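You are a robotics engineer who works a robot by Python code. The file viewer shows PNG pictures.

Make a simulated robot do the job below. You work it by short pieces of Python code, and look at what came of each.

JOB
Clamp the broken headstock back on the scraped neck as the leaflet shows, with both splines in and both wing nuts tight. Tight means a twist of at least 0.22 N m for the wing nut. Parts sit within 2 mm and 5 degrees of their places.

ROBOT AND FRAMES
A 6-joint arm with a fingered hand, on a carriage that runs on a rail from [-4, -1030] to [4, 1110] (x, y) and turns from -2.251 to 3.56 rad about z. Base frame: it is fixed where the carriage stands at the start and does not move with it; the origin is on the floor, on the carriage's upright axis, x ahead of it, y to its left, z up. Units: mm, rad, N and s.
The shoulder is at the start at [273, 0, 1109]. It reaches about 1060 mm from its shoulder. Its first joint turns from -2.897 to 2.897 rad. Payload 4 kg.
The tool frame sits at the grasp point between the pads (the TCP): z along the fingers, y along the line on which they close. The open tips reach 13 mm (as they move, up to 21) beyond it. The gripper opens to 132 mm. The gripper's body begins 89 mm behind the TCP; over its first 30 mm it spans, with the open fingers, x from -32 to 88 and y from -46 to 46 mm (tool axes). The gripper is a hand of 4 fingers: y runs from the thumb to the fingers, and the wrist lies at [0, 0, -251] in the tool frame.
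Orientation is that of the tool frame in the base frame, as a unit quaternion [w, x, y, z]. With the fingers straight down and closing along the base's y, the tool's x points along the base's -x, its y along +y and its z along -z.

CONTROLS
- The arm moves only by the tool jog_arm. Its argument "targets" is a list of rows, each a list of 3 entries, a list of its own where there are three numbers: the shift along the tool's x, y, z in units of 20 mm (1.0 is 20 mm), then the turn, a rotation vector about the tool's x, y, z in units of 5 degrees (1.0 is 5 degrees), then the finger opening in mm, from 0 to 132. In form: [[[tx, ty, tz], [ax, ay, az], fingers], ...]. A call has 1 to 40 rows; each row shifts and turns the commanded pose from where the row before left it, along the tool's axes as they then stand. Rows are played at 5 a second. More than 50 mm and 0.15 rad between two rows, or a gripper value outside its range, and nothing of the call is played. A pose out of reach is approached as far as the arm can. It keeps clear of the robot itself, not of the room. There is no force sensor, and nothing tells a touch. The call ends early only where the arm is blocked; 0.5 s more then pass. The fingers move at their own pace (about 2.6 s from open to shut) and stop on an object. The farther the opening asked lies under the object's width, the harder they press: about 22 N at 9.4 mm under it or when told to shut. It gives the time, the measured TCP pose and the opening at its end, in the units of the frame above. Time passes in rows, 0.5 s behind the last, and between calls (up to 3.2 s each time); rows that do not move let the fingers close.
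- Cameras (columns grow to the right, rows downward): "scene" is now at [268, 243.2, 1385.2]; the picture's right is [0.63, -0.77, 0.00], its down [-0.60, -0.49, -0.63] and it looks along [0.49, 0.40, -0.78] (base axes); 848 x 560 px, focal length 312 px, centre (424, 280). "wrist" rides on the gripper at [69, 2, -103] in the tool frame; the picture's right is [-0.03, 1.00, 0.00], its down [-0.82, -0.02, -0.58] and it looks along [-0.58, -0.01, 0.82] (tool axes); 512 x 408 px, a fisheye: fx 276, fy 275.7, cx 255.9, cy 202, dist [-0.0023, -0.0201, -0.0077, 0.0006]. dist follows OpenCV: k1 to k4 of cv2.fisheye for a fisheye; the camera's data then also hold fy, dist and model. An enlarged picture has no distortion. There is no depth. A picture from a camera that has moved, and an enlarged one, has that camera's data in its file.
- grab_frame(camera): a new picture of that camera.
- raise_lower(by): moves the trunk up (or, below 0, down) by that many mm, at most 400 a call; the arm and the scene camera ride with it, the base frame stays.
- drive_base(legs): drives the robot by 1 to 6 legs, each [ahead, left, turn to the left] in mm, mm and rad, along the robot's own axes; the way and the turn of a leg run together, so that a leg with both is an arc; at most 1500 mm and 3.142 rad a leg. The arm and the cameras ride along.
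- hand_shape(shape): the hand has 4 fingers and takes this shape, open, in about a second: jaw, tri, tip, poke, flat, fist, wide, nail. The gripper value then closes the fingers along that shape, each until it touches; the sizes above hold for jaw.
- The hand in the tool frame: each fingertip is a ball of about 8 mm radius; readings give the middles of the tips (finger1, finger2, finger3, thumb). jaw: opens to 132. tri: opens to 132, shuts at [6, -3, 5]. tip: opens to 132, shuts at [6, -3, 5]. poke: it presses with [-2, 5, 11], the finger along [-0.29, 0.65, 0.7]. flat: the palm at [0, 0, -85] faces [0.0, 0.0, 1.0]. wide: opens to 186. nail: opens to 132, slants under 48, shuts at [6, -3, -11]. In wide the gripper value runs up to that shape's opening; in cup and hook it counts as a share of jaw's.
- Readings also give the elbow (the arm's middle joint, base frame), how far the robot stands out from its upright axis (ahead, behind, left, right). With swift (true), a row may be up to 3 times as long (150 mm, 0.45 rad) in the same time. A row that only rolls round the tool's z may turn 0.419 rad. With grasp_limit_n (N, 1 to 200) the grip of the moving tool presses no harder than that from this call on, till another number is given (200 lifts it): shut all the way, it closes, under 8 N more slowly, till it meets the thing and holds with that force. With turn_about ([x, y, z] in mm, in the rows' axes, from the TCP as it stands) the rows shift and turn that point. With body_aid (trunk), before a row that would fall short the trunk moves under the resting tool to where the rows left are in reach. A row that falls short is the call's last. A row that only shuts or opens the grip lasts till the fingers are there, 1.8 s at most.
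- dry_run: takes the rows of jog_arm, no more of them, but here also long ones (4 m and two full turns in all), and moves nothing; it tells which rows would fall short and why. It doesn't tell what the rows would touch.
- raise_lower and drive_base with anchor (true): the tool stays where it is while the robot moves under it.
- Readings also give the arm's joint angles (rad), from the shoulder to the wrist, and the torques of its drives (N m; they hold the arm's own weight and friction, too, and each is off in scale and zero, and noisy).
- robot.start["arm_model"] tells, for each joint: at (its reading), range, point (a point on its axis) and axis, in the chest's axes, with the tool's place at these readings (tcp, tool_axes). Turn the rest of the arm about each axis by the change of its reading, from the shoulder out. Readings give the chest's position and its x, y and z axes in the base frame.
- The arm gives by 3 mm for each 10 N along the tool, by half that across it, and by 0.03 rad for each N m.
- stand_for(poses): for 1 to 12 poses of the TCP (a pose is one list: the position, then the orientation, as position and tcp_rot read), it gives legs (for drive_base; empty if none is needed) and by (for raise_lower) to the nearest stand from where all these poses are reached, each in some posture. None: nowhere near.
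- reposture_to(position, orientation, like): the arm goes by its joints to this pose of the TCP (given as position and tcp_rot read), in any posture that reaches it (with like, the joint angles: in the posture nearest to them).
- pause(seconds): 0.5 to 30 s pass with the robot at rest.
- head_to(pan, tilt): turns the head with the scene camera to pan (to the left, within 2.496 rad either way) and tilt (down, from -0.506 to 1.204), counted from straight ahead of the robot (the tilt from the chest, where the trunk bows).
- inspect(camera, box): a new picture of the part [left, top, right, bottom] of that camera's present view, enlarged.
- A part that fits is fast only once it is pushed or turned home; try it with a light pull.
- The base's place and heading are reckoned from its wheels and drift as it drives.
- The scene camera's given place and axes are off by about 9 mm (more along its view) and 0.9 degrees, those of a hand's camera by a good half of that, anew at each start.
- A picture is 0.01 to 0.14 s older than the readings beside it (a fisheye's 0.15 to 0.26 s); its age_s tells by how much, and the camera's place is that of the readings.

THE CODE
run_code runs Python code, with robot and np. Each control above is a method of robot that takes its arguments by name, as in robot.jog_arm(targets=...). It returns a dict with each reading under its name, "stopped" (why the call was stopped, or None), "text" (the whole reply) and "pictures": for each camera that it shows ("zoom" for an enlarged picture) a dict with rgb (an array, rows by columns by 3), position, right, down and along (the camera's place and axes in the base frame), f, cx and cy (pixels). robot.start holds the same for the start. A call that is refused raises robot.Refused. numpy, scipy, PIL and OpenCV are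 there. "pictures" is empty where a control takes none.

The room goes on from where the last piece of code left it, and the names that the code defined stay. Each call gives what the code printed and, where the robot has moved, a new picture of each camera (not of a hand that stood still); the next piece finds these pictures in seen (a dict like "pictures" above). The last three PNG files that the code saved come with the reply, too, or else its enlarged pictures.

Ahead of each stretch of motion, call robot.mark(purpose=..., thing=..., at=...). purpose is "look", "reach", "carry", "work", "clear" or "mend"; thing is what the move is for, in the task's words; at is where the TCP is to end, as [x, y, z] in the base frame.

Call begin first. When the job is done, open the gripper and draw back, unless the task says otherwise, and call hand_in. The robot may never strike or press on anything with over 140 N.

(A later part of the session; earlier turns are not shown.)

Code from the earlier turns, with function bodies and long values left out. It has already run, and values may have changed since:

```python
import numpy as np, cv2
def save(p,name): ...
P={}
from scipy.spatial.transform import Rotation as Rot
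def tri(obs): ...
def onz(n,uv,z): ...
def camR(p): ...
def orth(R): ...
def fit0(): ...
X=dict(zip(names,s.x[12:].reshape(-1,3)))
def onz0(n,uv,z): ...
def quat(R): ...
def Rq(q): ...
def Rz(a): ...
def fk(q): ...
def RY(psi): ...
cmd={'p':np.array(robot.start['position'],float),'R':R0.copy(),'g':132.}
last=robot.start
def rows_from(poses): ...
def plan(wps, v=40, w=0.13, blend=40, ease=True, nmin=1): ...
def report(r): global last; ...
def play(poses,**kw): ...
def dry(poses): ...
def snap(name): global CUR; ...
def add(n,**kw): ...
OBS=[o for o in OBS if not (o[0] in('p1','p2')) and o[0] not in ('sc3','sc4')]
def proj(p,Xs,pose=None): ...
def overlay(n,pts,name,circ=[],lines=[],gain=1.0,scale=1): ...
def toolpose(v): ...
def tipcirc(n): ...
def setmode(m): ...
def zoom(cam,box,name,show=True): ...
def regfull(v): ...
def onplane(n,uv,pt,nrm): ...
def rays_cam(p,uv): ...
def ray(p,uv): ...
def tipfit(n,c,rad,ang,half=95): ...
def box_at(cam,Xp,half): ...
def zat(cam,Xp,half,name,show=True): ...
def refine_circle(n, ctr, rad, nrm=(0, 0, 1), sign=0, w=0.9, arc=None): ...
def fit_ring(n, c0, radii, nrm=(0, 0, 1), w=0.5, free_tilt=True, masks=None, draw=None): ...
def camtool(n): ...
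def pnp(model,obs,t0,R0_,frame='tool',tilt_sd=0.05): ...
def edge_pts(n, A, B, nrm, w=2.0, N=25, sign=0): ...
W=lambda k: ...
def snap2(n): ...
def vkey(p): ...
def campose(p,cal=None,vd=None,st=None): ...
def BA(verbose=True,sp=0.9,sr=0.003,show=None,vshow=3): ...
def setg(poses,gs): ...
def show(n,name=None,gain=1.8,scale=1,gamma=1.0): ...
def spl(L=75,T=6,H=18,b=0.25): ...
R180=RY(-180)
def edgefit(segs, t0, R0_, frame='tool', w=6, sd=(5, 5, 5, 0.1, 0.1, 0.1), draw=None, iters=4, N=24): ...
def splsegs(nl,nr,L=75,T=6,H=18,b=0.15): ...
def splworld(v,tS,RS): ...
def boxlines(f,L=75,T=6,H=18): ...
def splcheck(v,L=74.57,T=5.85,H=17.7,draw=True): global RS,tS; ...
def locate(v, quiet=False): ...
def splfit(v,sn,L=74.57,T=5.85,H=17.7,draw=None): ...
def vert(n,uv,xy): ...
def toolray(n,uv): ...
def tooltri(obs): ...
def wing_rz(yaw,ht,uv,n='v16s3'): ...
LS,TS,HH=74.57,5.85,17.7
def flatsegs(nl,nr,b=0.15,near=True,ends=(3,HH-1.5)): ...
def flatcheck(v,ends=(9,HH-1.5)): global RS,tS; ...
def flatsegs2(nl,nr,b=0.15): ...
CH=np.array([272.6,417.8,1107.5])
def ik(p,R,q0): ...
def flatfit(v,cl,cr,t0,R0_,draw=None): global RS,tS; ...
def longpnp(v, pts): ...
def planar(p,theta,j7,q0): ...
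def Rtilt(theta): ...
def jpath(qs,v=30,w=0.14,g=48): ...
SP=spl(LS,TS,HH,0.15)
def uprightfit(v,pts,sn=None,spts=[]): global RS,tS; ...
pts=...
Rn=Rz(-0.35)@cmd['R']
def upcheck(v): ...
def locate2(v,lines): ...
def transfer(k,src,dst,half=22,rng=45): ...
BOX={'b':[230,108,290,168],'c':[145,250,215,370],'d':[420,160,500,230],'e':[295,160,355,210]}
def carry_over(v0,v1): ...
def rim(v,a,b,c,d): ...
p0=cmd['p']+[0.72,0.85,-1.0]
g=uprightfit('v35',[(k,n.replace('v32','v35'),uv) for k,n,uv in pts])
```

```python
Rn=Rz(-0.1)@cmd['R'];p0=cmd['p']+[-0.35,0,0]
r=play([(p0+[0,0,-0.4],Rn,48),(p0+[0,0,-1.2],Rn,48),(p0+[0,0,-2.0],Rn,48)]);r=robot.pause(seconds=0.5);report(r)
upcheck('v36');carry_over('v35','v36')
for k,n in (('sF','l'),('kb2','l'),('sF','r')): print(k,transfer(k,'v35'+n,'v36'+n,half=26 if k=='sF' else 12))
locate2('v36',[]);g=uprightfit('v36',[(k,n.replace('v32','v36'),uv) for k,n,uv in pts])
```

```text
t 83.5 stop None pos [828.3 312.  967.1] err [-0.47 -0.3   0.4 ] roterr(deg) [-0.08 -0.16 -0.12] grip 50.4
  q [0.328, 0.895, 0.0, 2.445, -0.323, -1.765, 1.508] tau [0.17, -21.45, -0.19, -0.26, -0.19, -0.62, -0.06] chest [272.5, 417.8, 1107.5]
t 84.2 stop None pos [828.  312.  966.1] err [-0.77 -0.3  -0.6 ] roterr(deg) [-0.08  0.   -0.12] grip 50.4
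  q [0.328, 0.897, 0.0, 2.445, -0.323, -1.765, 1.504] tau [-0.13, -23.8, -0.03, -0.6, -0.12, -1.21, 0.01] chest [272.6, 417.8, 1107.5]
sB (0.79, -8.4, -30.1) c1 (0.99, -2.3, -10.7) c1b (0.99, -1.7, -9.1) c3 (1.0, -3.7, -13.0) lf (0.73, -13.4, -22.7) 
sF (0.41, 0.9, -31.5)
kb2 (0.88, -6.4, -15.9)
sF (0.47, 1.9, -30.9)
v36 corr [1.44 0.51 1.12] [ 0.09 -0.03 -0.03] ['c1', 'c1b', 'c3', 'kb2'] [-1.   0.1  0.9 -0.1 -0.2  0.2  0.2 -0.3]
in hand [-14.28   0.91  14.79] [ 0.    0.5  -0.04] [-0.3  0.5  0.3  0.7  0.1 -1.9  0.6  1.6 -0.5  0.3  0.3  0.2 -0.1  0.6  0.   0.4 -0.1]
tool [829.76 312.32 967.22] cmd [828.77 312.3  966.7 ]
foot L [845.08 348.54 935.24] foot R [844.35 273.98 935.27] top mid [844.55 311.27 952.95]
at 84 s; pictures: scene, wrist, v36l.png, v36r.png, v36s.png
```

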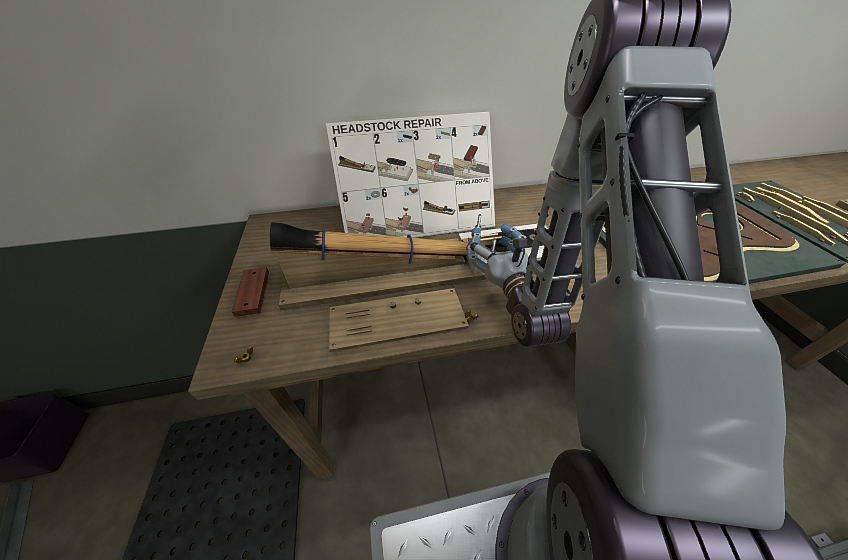

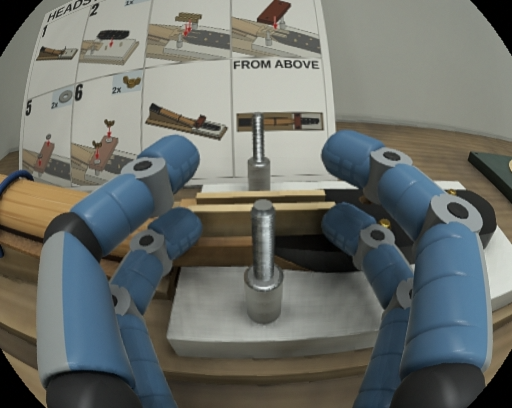

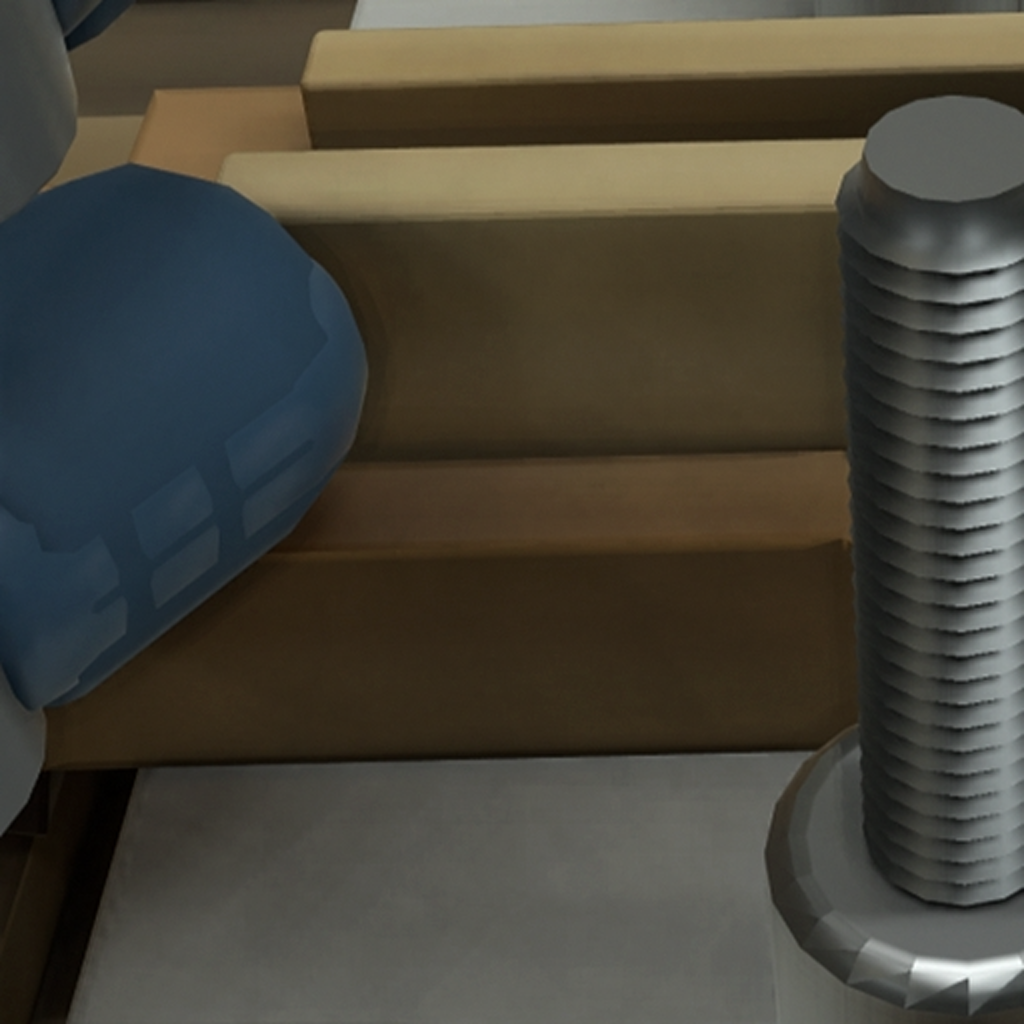

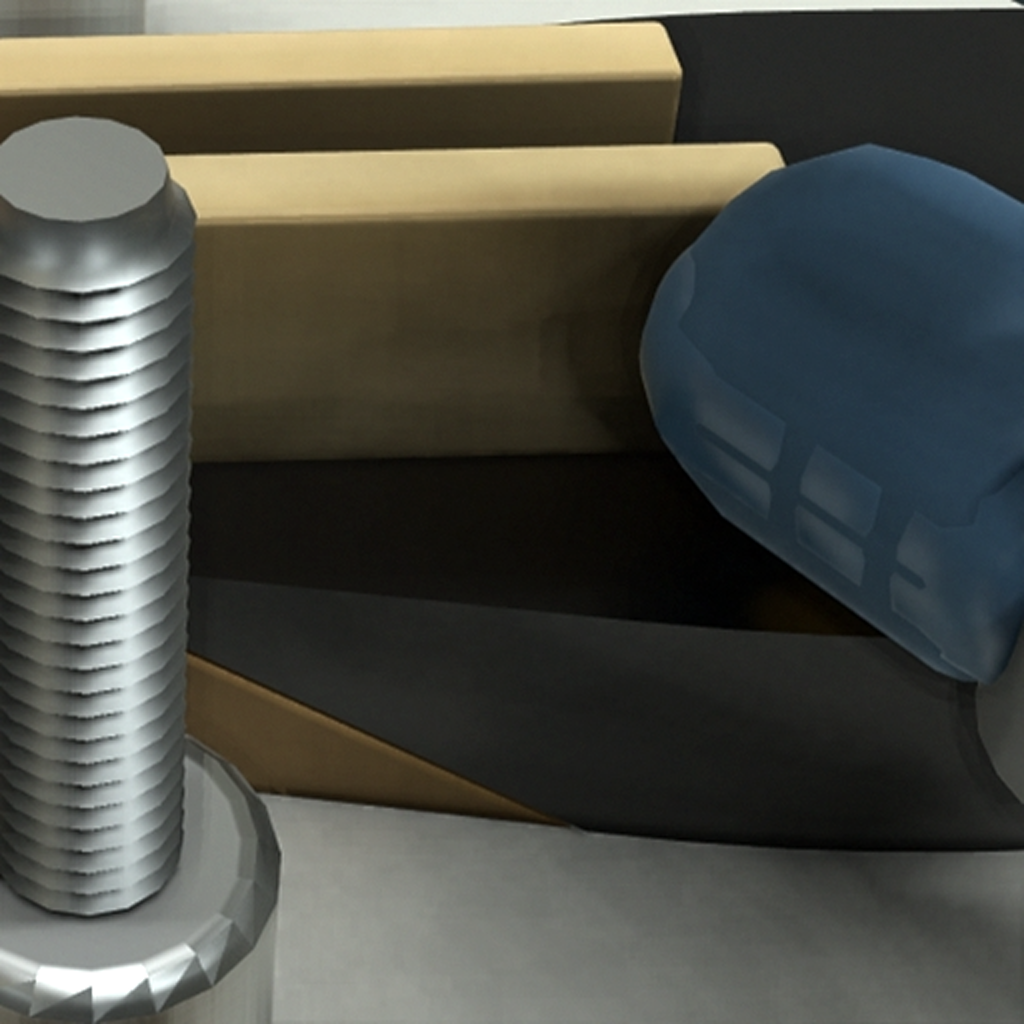

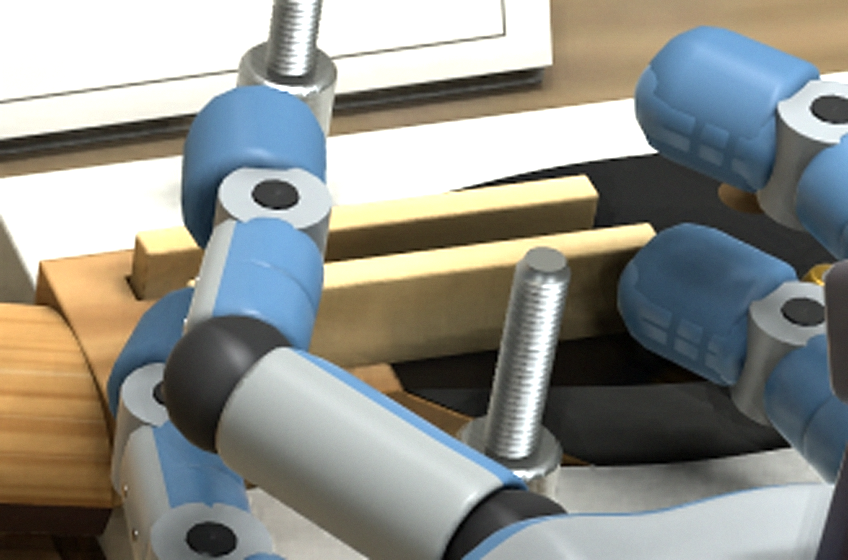

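```python
p0=cmd['p'].copy()
r=play([(p0+[0,0,-1.2],Rn,48),(p0+[0,0,-2.3],Rn,48)]);r=play([(cmd['p'],Rn,84)]);r=robot.pause(seconds=0.5);report(r)
snap2('v37');zoom('wrist',[160,165,370,290],'v37a',False);show('v37a',gain=1.3,scale=2);zat('scene',np.array([845,311,950]),18,'v37s',False);show('v37s',gain=2)
```

```text
t 84.8 stop None pos [828.3 311.6 964.4] err [-0.47 -0.7  -0.  ] roterr(deg) [-0.08  0.   -0.28] grip 50.4
  q [0.328, 0.904, 0.0, 2.443, -0.323, -1.768, 1.504] tau [-0.34, -22.96, -0.22, -0.73, -0.04, -1.3, 0.02] chest [272.7, 417.8, 1107.4]
t 87.0 stop None pos [828.4 311.6 964.6] err [-0.37 -0.7   0.2 ] roterr(deg) [-0.16 -0.16 -0.36] grip 81.6
  q [0.326, 0.904, 0.0, 2.443, -0.321, -1.768, 1.504] tau [-0.19, -23.3, -0.08, -0.31, -0.11, -1.22, 0.02] chest [272.6, 417.8, 1107.5]
t 87.5 stop None pos [828.4 311.6 964.6] err [-0.37 -0.7   0.2 ] roterr(deg) [-0.24 -0.16 -0.28] grip 81.9
  q [0.326, 0.904, 0.0, 2.443, -0.321, -1.768, 1.504] tau [-0.11, -22.99, 0.02, -0.47, -0.1, -1.18, 0.03] chest [272.6, 417.8, 1107.5]
at 88 s; pictures: scene, wrist, v37a.png, v37s.png
```

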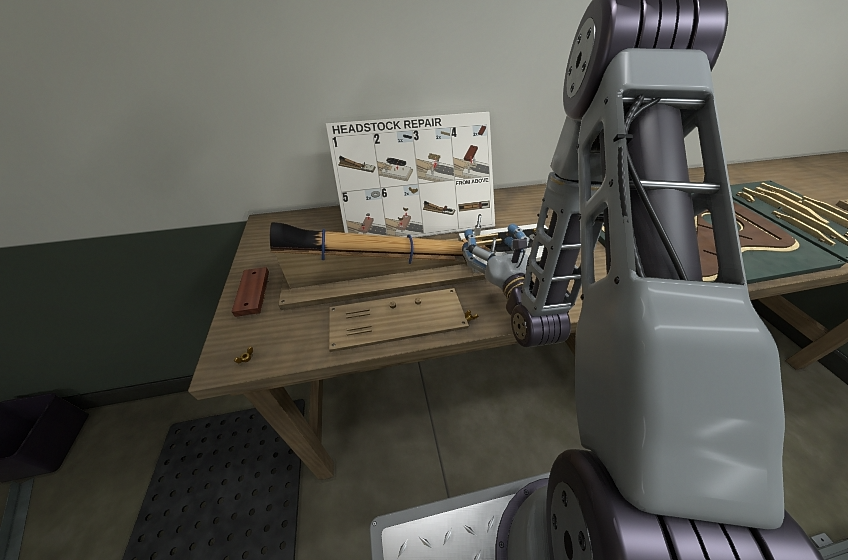

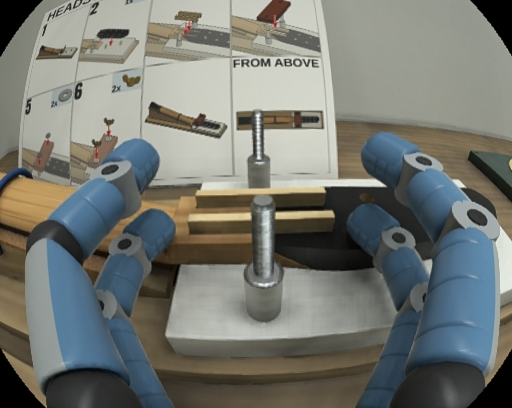

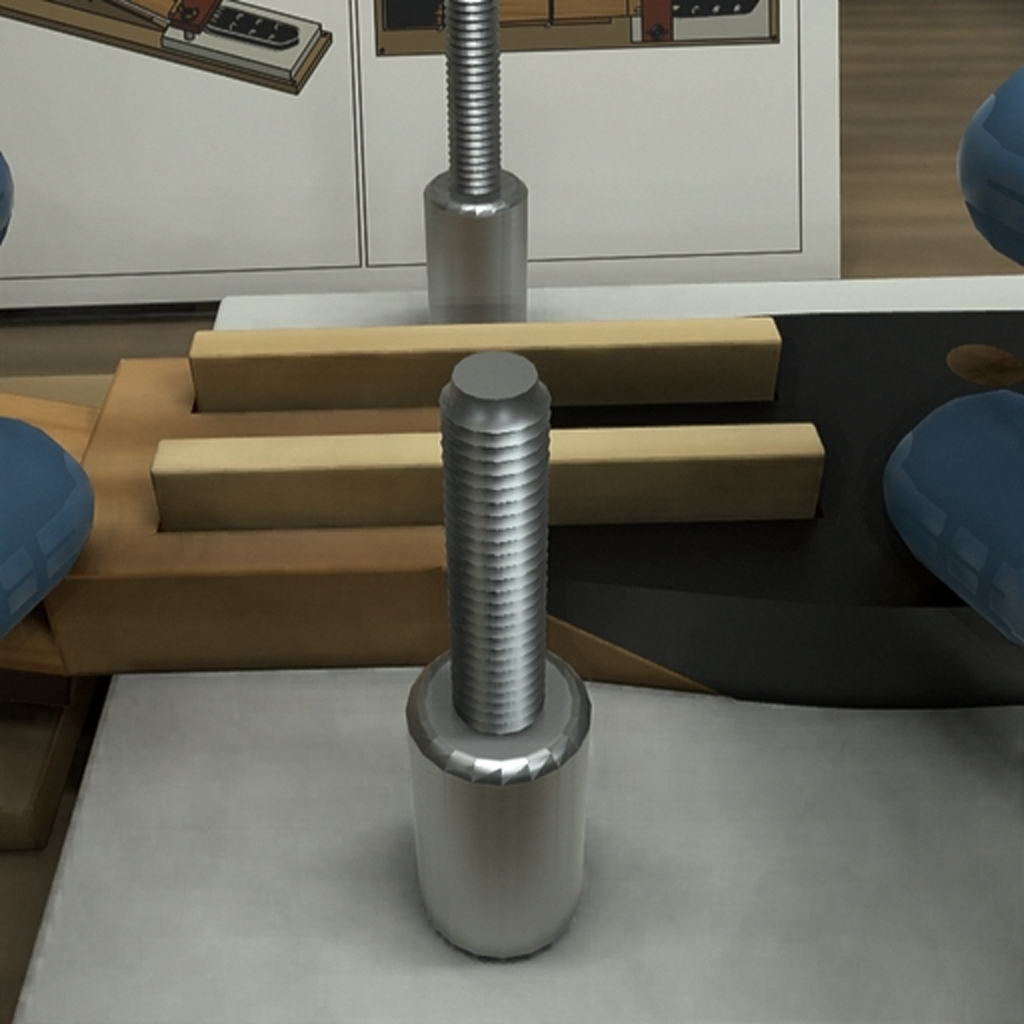

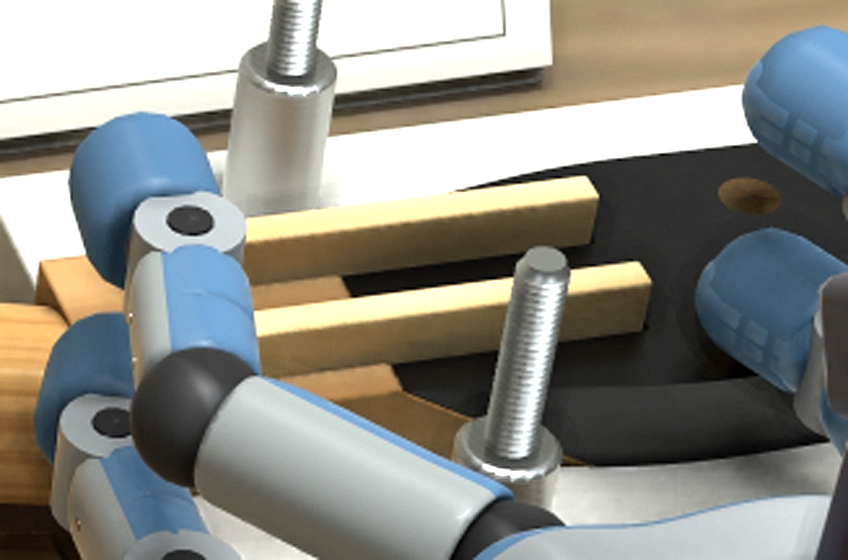

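```python
FKOFF=cmd['p']-(fk(last['joint angles'])[0]+CH)
qa,_=ik(cmd['p'],cmd['R'],last['joint angles'])
qb,_=ik(np.array([827,312,1000]),Rtilt(84),qa);qc,_=ik(np.array([806,320,1040]),Rtilt(60),qb)
qd=planar(np.array([735,500,1050]),33,1.65,qc);qe,_=ik(np.array([718,770,1020]),R180,[-0.6,0.5,0,1.8,0,0.8,2.2]);qf,_=ik(np.array([775,858,990]),R180,qe)
cbar=(X['bh1']+X['bh2'])/2;pg=np.r_[cbar[:2],945.];qg,_=ik(pg,R180,qf)
ps,Q=jpath([qa,qb,qc,qd,qe,qf,qg],v=38,w=0.14,g=84);ps[-1]=(pg,R180,84);ps=setg(ps,[84]*6+[70])
for (p,R,g_),q in zip(ps,Q): print(p.round(0),q.round(2))
dry(ps)
```

```text
[828. 312. 976.] [ 0.33  0.84  0.    2.46 -0.33 -1.7   1.52]
[ 828.  312. 1002.] [ 0.34  0.7   0.    2.5  -0.33 -1.52  1.55]
[ 831.  315. 1027.] [ 0.33  0.53  0.    2.5  -0.36 -1.22  1.63]
[ 823.  319. 1038.] [ 0.32  0.4   0.    2.5  -0.39 -0.96  1.69]
[ 808.  320. 1040.] [ 0.3   0.3   0.    2.49 -0.4  -0.73  1.73]
[ 792.  330. 1040.] [ 0.25  0.22  0.    2.49 -0.36 -0.51  1.72]
[ 781.  363. 1047.] [ 0.15  0.15  0.    2.47 -0.25 -0.32  1.7 ]
[ 773.  399. 1052.] [ 0.05  0.11  0.    2.46 -0.15 -0.2   1.68]
[ 763.  434. 1054.] [-0.03  0.09  0.    2.44 -0.08 -0.1   1.67]
[ 751.  468. 1054.] [-0.11  0.07  0.    2.43 -0.02 -0.01  1.65]
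[ 735.  501. 1050.] [-0.18  0.06  0.    2.41  0.    0.1   1.65]
[ 718.  533. 1044.] [-0.25  0.07  0.    2.37  0.    0.23  1.67]
[ 707.  567. 1039.] [-0.33  0.11  0.    2.3   0.    0.36  1.74]
[ 702.  603. 1036.] [-0.41  0.16  0.    2.22  0.    0.48  1.83]
[ 699.  640. 1033.] [-0.48  0.22  0.    2.12  0.    0.6   1.94]
[ 700.  676. 1031.] [-0.55  0.3   0.    2.01  0.    0.71  2.04]
[ 703.  712. 1028.] [-0.6   0.37  0.    1.9   0.    0.81  2.13]
[ 710.  748. 1023.] [-0.65  0.45  0.    1.78  0.    0.89  2.21]
[ 724.  781. 1018.] [-0.68  0.53  0.    1.66  0.    0.96  2.25]
[ 741.  813. 1011.] [-0.7   0.61  0.    1.54  0.    1.    2.27]
[ 760.  842. 1000.] [-0.72  0.7   0.    1.41  0.    1.04  2.29]
[784. 864. 984.] [-0.72  0.79  0.    1.28  0.    1.07  2.29]
[814. 869. 965.] [-0.7   0.87  0.    1.17  0.    1.1   2.27]
[836. 866. 951.] [-0.67  0.93  0.    1.1   0.    1.12  2.24]
[846. 863. 945.] [-0.66  0.95  0.    1.07  0.    1.12  2.23]
25 rows: every row is in reach
fingertips at the last pose, as now bent (base frame): [[865.0, 812.0, 939.0], [829.0, 813.0, 939.0], [829.0, 912.0, 939.0], [865.0, 912.0, 939.0]]
at 88 s; pictures: scene, wrist
```

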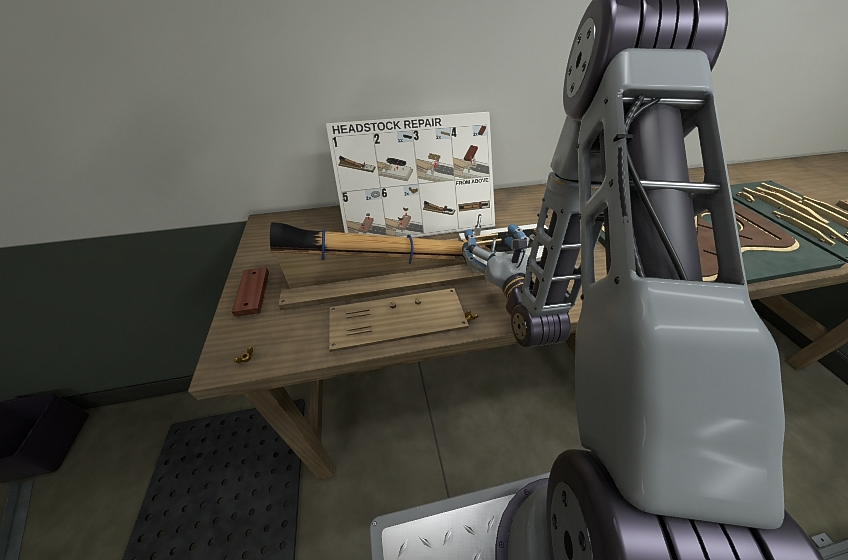

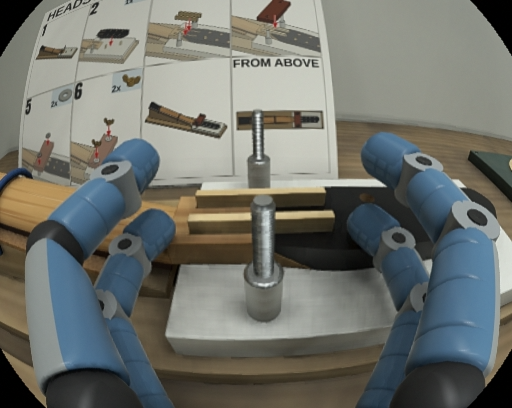

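```python
print('heel top',vert('v26c',(355,63),(865,778)))
robot.mark(purpose='reach',thing='clamp bar',at=[float(cbar[0]),float(cbar[1]),898.])
r=play(ps,grasp_limit_n=200);r=robot.pause(seconds=0.5);report(r)
snap2('v38');zoom('wrist',[170,10,350,280],'v38a',False);show('v38a',gain=1.5,scale=2);zoom('scene',[210,215,330,325],'v38s',False);show('v38s')
```

```text
heel top [ 866.87  772.34 1048.98]
t 93.0 stop None pos [847.1 861.5 945.3] err [ 1.41 -1.19  0.3 ] roterr(deg) [-0.34 -0.23 -0.34] grip 69.1
  q [-0.66, 0.955, 0.0, 1.061, -0.007, 1.127, 2.239] tau [-0.67, -32.76, 0.03, -8.71, -0.17, -0.08, 0.05] chest [272.6, 417.8, 1107.5]
t 93.5 stop None pos [846.8 861.6 945.3] err [ 1.11 -1.09  0.3 ] roterr(deg) [-0.34 -0.23 -0.34] grip 69.1
  q [-0.66, 0.953, 0.0, 1.063, -0.007, 1.126, 2.239] tau [-0.3, -32.94, -0.26, -8.75, -0.11, -0.03, 0.04] chest [272.6, 417.8, 1107.5]
at 93 s; pictures: scene, wrist, v38a.png, v38s.png
```

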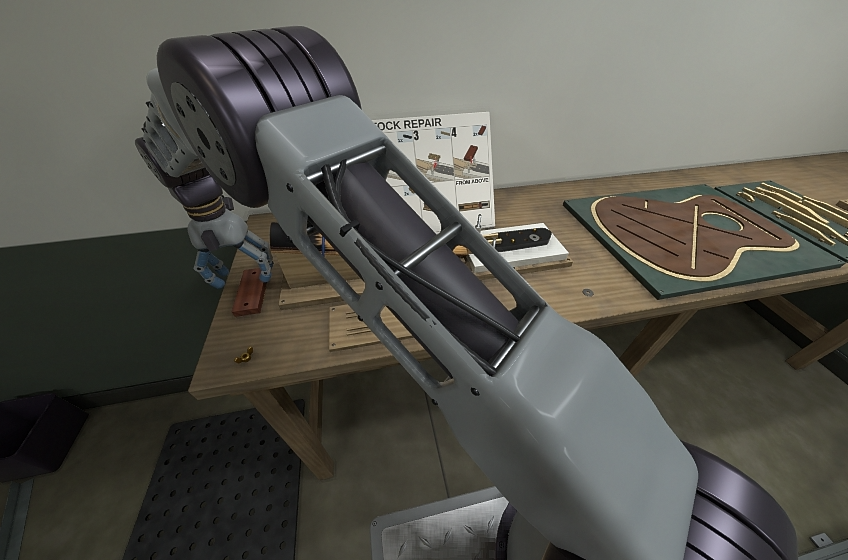

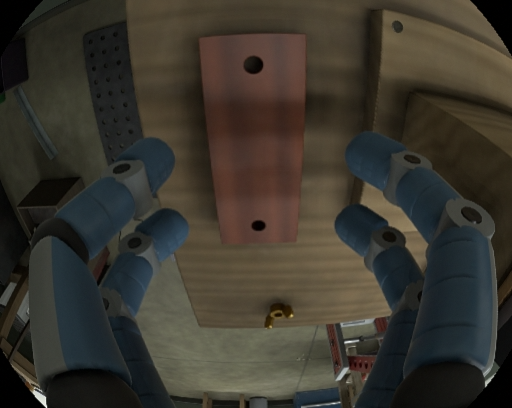

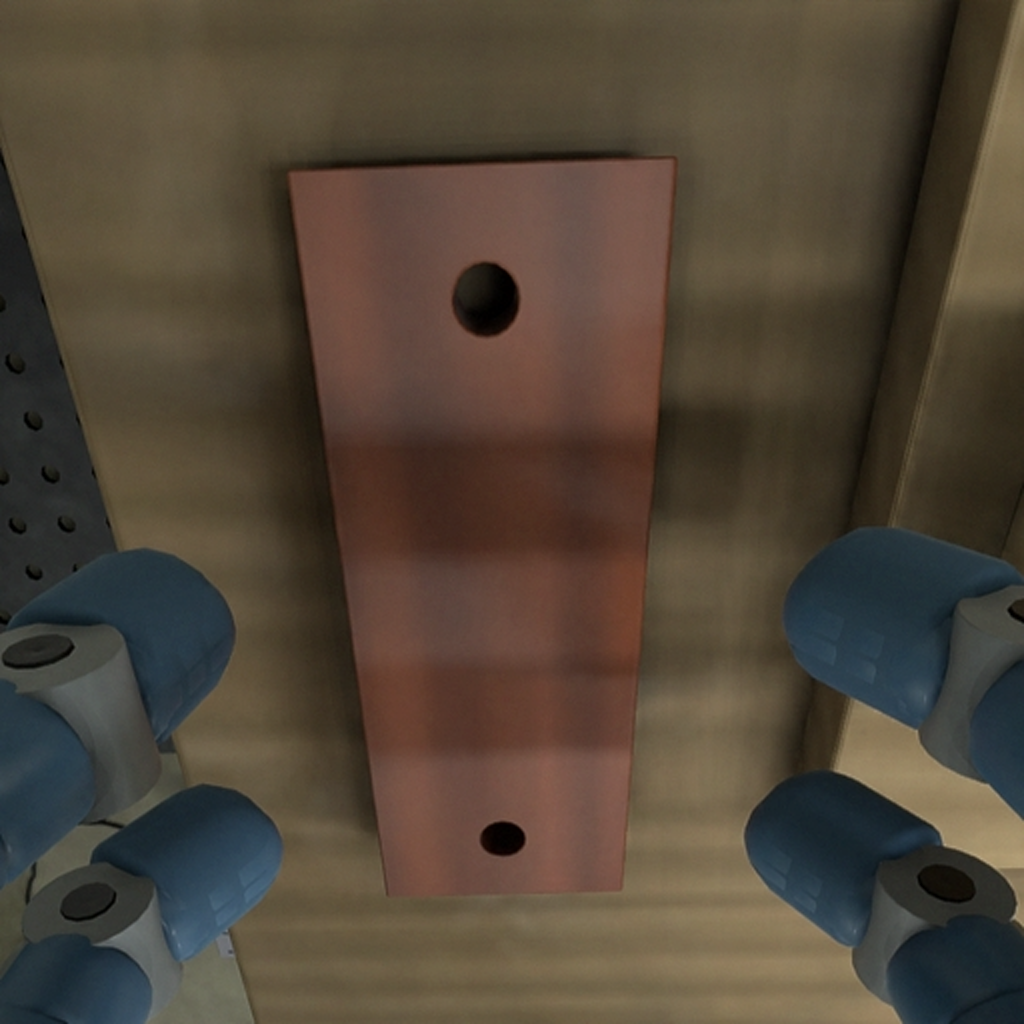

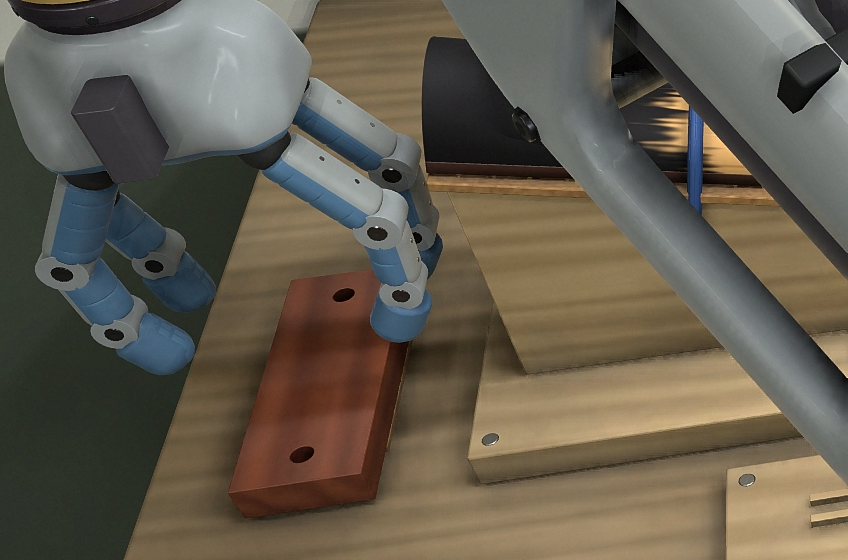

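```python
add('v38a',bh2=(243,149.5),bh1=(251.3,419.3));add('v38s',bh1=(301,454),bh2=(343,295),js2=(489,439),sc3=(747,480))
zoom('wrist',[250,285,310,340],'v38n',False);uv,rr,c=refine_circle('v38n',X['nutL'],4.4,w=2.5);print(uv,rr);show('v38n',gain=2)
BA(show=['bh1','bh2','nutL'],vshow=1)
p,R=toolpose('v38');print(p,cmd['p'])
zt=X['bh1'][2]
for k in('bh1','bh2'): print(k,R.T@(X[k]-p),refine_circle('v38a',X[k],4.6)[1])
for uv in [(144.3,85.5),(338.5,78.5),(193,448),(311,445)]: print(R.T@(onz('v38a',uv,zt)-p))
print('bar bottom',vert('v38s',(376,499),onz('v38s',(364,474),zt)[:2]))
```

```text
(np.float64(235.7562644013274), np.float64(260.5922682810715)) 4.394175127843847
cost 121.2 n 899 wrist [-0.08 -1.66 -1.77] [0.26 0.09 0.09] +- [0.29 0.32 0.44] [0.06 0.06 0.07]
  v38 [-0.25  0.33  0.15] [0.01 0.01 0.  ]
  S1 [ 0.1  -0.2   0.23] [ 0.04  0.01 -0.01]
  bh1 [796.9  864.05 900.45] [1.18 0.98 0.75]
  bh2 [896.96 863.94 900.45] [1.21 1.02 0.77]
  nutL [671.18 847.53 889.39] [1.31 1.14 1.21]
 st 1 [0.59 0.63] 0.0015038247619621433
big: [('m2a', 'v15s', [-1.9, 3.4]), ('k1a', 'v23s', [2.1, 3.6]), ('nutL', 'w2', [1.9, 2.4])]
[847.13 862.58 945.45] [845.69 862.69 945.  ]
bh1 [-50.4   -1.43  44.8 ] 4.664342730812543
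bh2 [49.65 -1.92 45.18] 4.749092024239987
[ 65.33 -27.63  45.09]
[65.57 23.81 45.4 ]
[-65.91 -27.37  44.59]
[-65.71  24.56  44.9 ]
bar bottom [779.6  837.24 884.88]
at 93 s; pictures: v38n.png
```

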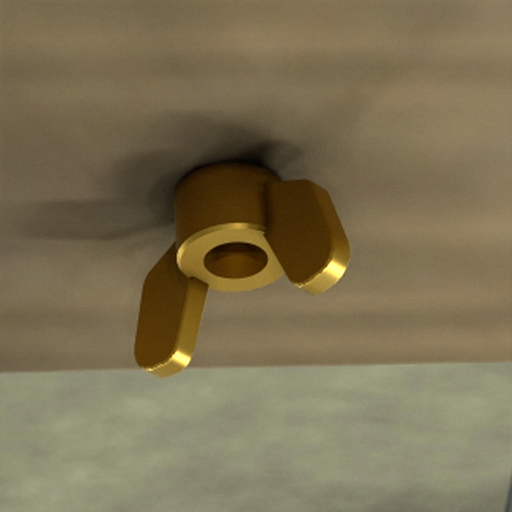

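```python
add('v38n',nutL=(235.8,260.6))
Rn=cmd['R']@Rot.from_rotvec([0,0,np.radians(-0.28)]).as_matrix();p0=cmd['p']+cmd['R']@np.array([-0.35,-1.7,0])
r=play([(p0-[0,0,h],Rn,70) for h in (5,15,25,34,41,46,48.2,48.2)]+[(p0-[0,0,48.2],Rn,40)]);r=robot.pause(seconds=0.5);report(r);print(r['fingertips'])
snap2('v39');zoom('wrist',[170,10,350,310],'v39a',False);show('v39a',gain=1.5,scale=2);zoom('scene',[210,245,310,325],'v39s',False);show('v39s')
```

```text
t 96.4 stop None pos [847.8 864.2 896.6] err [ 2.46 -0.19 -0.2 ] roterr(deg) [-0.34 -0.23 -0.05] grip 47.7
  q [-0.665, 1.016, 0.0, 1.073, -0.007, 1.052, 2.236] tau [0.06, -34.07, -0.1, -9.15, -0.06, 0.0, 0.01] chest [272.7, 417.8, 1107.4]
t 96.9 stop None pos [847.8 864.2 896.7] err [ 2.46 -0.19 -0.1 ] roterr(deg) [-0.34 -0.23 -0.05] grip 47.7
  q [-0.665, 1.016, 0.0, 1.073, -0.007, 1.052, 2.236] tau [-0.13, -33.77, -0.01, -9.07, -0.07, 0.01, 0.02] chest [272.7, 417.8, 1107.4]
[[17.6, 30.6, 5.5], [-17.7, 30.9, 4.9], [-18.3, -31.3, 5.4], [17.9, -30.5, 4.5]]
at 97 s; pictures: scene, wrist, v39a.png, v39s.png
```

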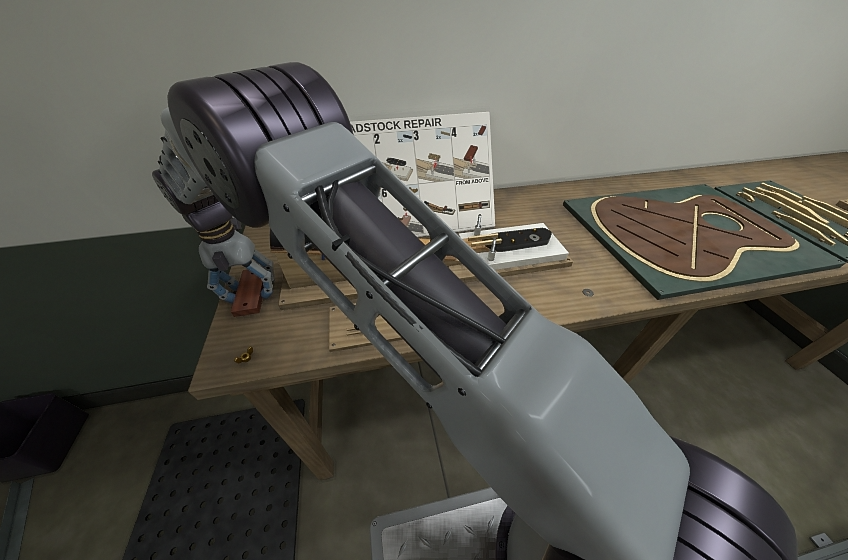

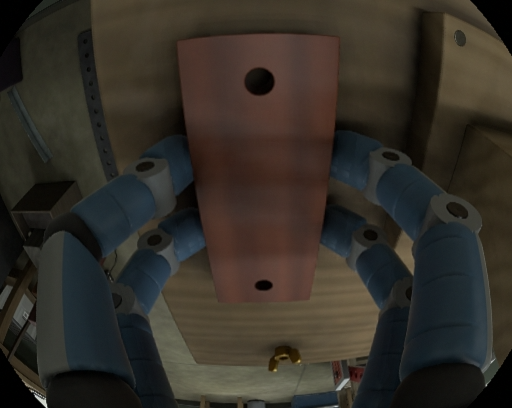

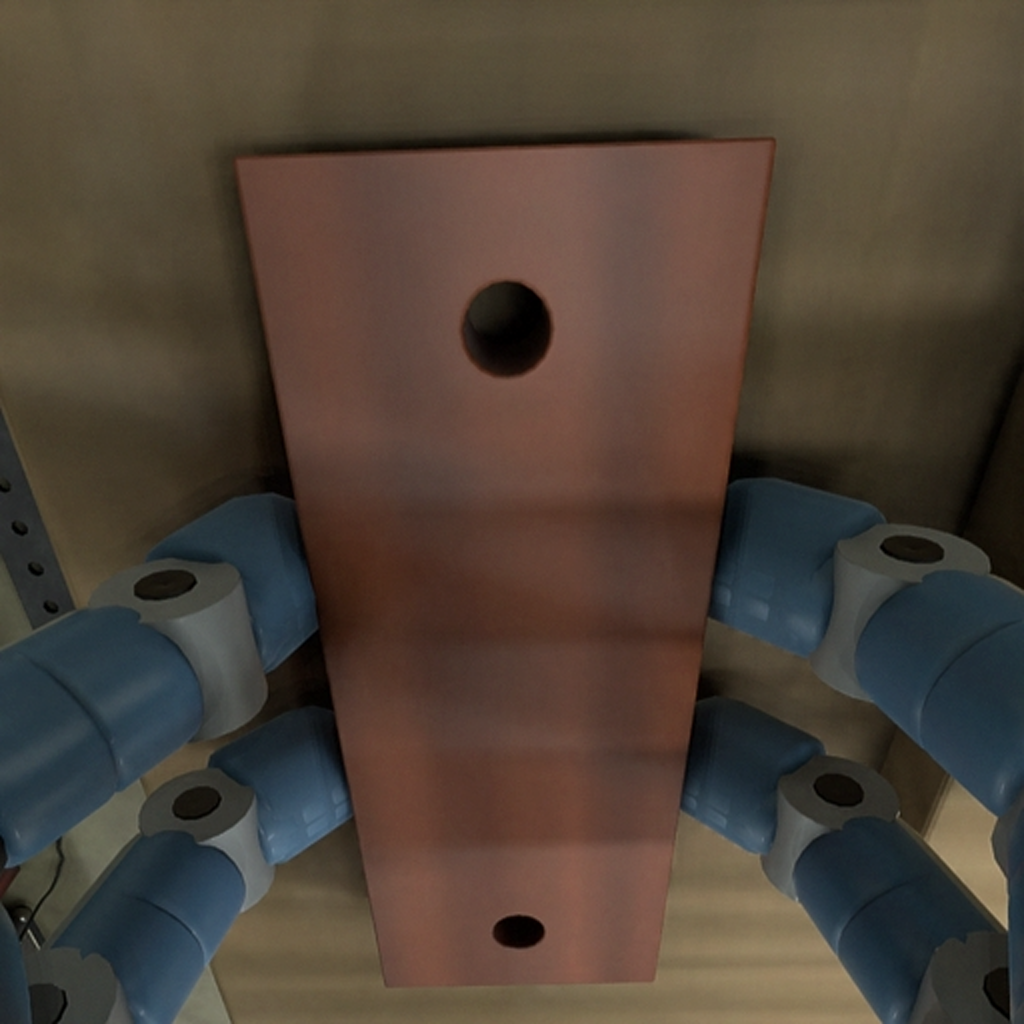

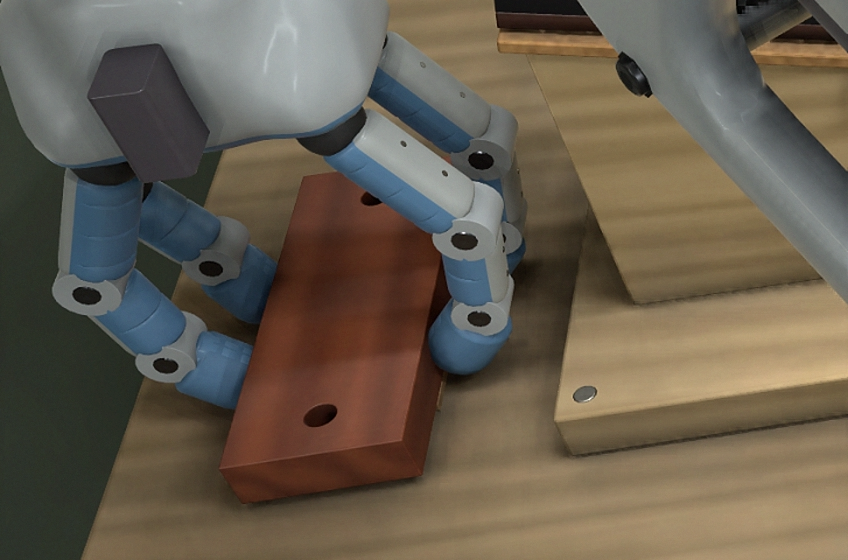

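```python
print({k:X[k].round(2).tolist() for k in ('sF','sB','k1a','p1','wA2','wB2','sc1')})
cS=(X['sF']+X['sB'])/2;robot.mark(purpose='carry',thing='clamp bar',at=[float(cS[0]),float(cS[1]),962.])
p0=cmd['p'].copy();ph=np.r_[cS[0]-1.2,cS[1],1000.]
ps=plan([(p0+[-3,0,50],Rn,40),([735,862,985],R180,40),([722,760,1005],R180,40),([735,470,1020],R180,40),(ph+[-5,5,24],R180,40),(ph,R180,40)],v=34,blend=35)
print(len(ps),[np.round(p[0]).tolist() for p in ps]);dry(ps)
r=play(ps);r=robot.pause(seconds=0.5);report(r)
snap2('v40');zoom('wrist',[225,45,295,115],'v40h',False);show('v40h',gain=2.5);zoom('wrist',[170,10,350,310],'v40a',False);show('v40a',gain=1.5,scale=2);zat('scene',np.array([850,311,975]),26,'v40s',False);show('v40s',gain=1.6)
```

```text
{'sF': [806.43, 311.98, 980.49], 'sB': [906.5, 311.71, 980.44], 'k1a': [841.92, 349.83, 935.72], 'p1': [841.19, 244.86, 941.98], 'wA2': [844.66, 185.94, 937.69], 'wB2': [691.61, 112.97, 881.24], 'sc1': [660.78, 421.58, 889.62]}
25 [[845.0, 864.0, 908.0], [843.0, 864.0, 931.0], [825.0, 864.0, 953.0], [793.0, 863.0, 964.0], [762.0, 862.0, 975.0], [740.0, 851.0, 985.0], [730.0, 824.0, 992.0], [726.0, 791.0, 999.0], [723.0, 758.0, 1004.0], [724.0, 725.0, 1007.0], [725.0, 691.0, 1009.0], [727.0, 658.0, 1010.0], [728.0, 624.0, 1012.0], [730.0, 591.0, 1014.0], [731.0, 557.0, 1015.0], [733.0, 523.0, 1017.0], [735.0, 490.0, 1019.0], [745.0, 460.0, 1020.0], [764.0, 432.0, 1021.0], [784.0, 405.0, 1022.0], [804.0, 378.0, 1022.0], [824.0, 351.0, 1023.0], [844.0, 325.0, 1024.0], [853.0, 314.0, 1011.0], [855.0, 312.0, 1000.0]]
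25 rows: every row is in reach
fingertips at the last pose, as now bent (base frame): [[873.0, 280.0, 995.0], [837.0, 281.0, 995.0], [837.0, 343.0, 995.0], [873.0, 342.0, 995.0]]
t 102.4 stop None pos [ 854.3  312.1 1000.2] err [-0.96  0.26  0.2 ] roterr(deg) [-0.11  0.11 -0.34] grip 47.7
  q [0.18, 0.574, 0.0, 1.635, -0.002, 0.932, 1.396] tau [-0.82, -25.85, -0.12, -8.35, -0.1, -0.07, 0.04] chest [272.6, 417.8, 1107.5]
t 102.9 stop None pos [854.4 313.8 999.5] err [-0.86  1.96 -0.5 ] roterr(deg) [-0.11 -0.11 -0.23] grip 47.7
  q [0.178, 0.574, 0.0, 1.635, -0.002, 0.93, 1.398] tau [-0.09, -26.01, -0.06, -8.59, -0.01, 0.0, 0.03] chest [272.7, 417.8, 1107.4]
at 103 s; pictures: scene, wrist, v40h.png, v40a.png, v40s.png
```

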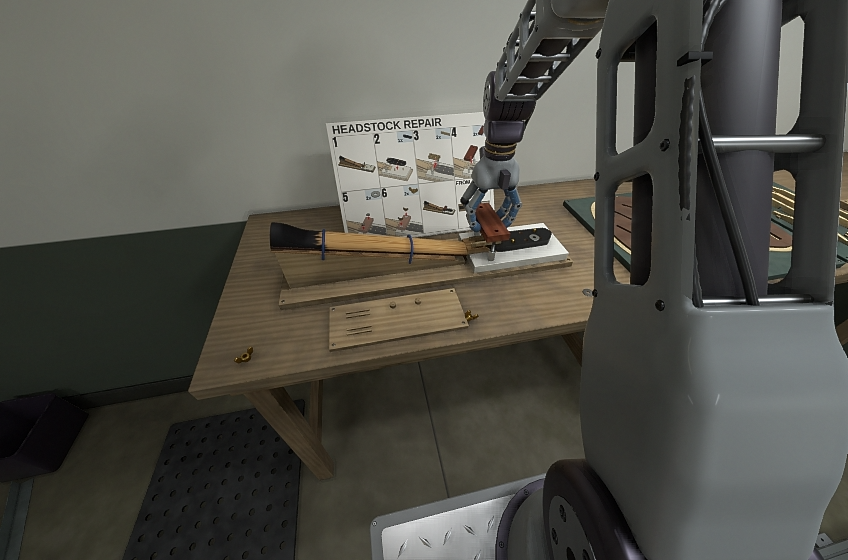

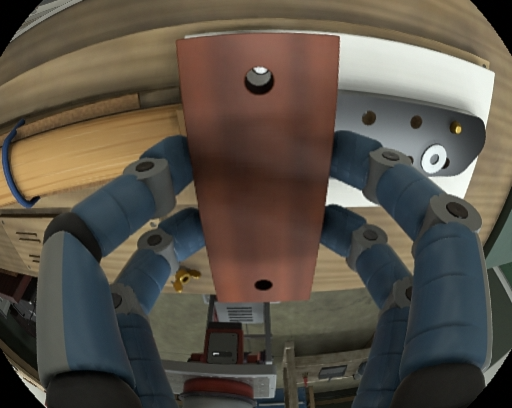

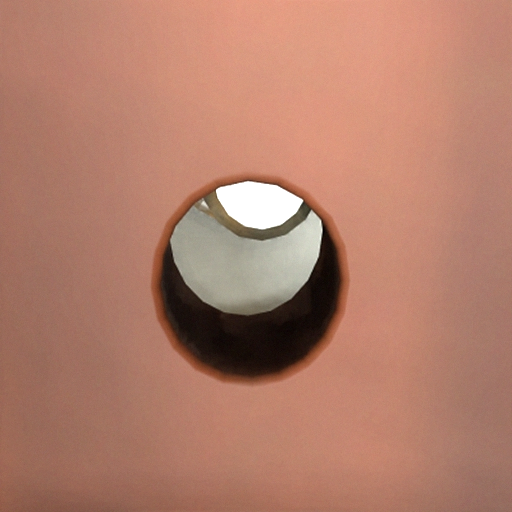

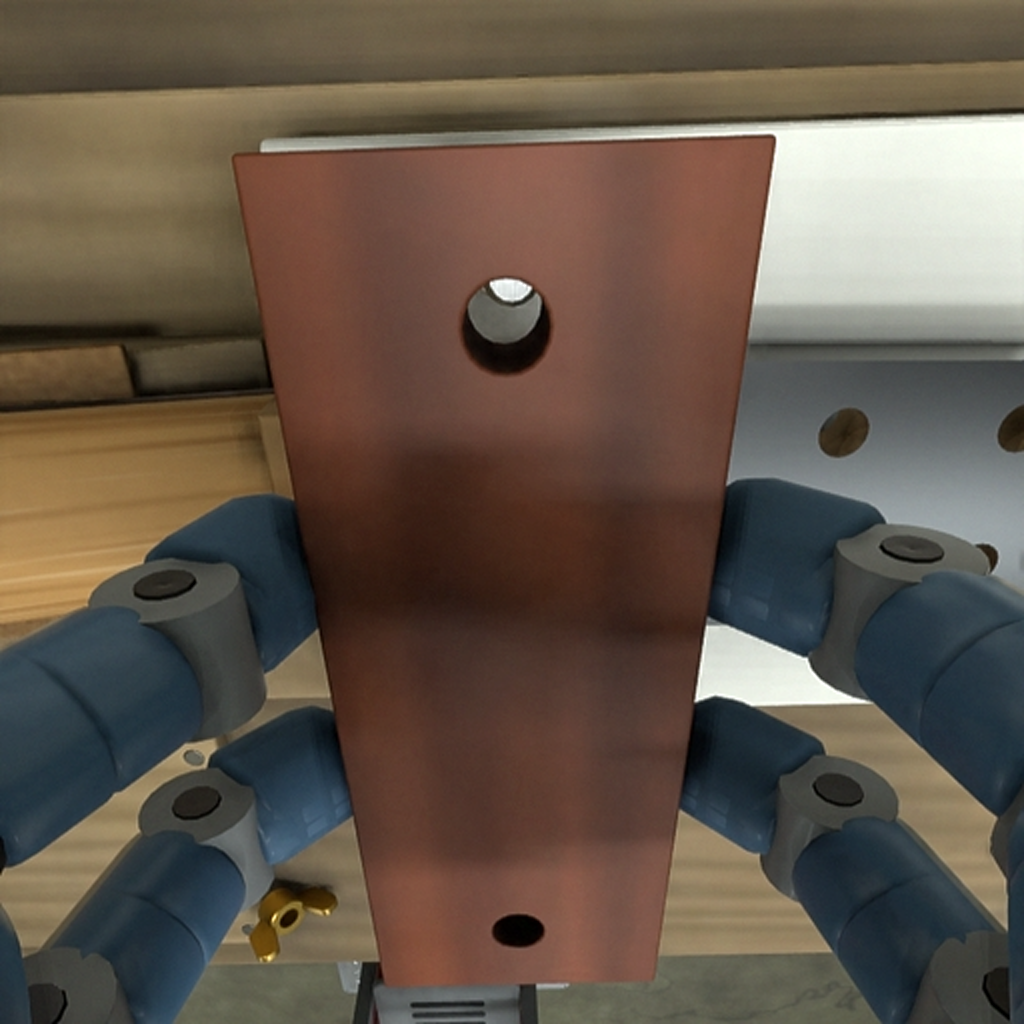

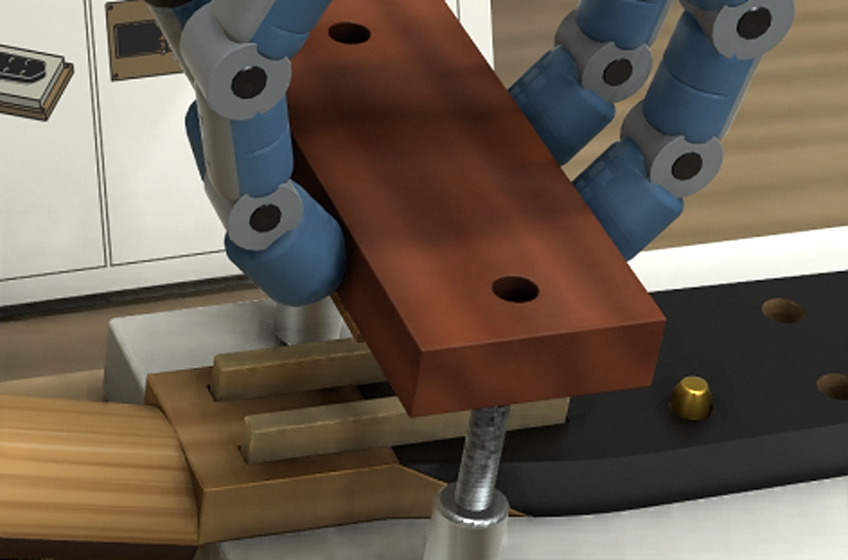

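```python
show('v40h','a',1.3);show('v40a','b',1.3);show('v40s','c',1.3)
print({k:P[k]['rgb'].shape for k in ['v40h','v40a','v40s']})
print([o for o in OBS if o[1].startswith('v40')])
```

```text
{'v40h': (512, 512, 3), 'v40a': (512, 512, 3), 'v40s': (560, 848, 3)}
[]
at 103 s; pictures: a.png, b.png, c.png
```

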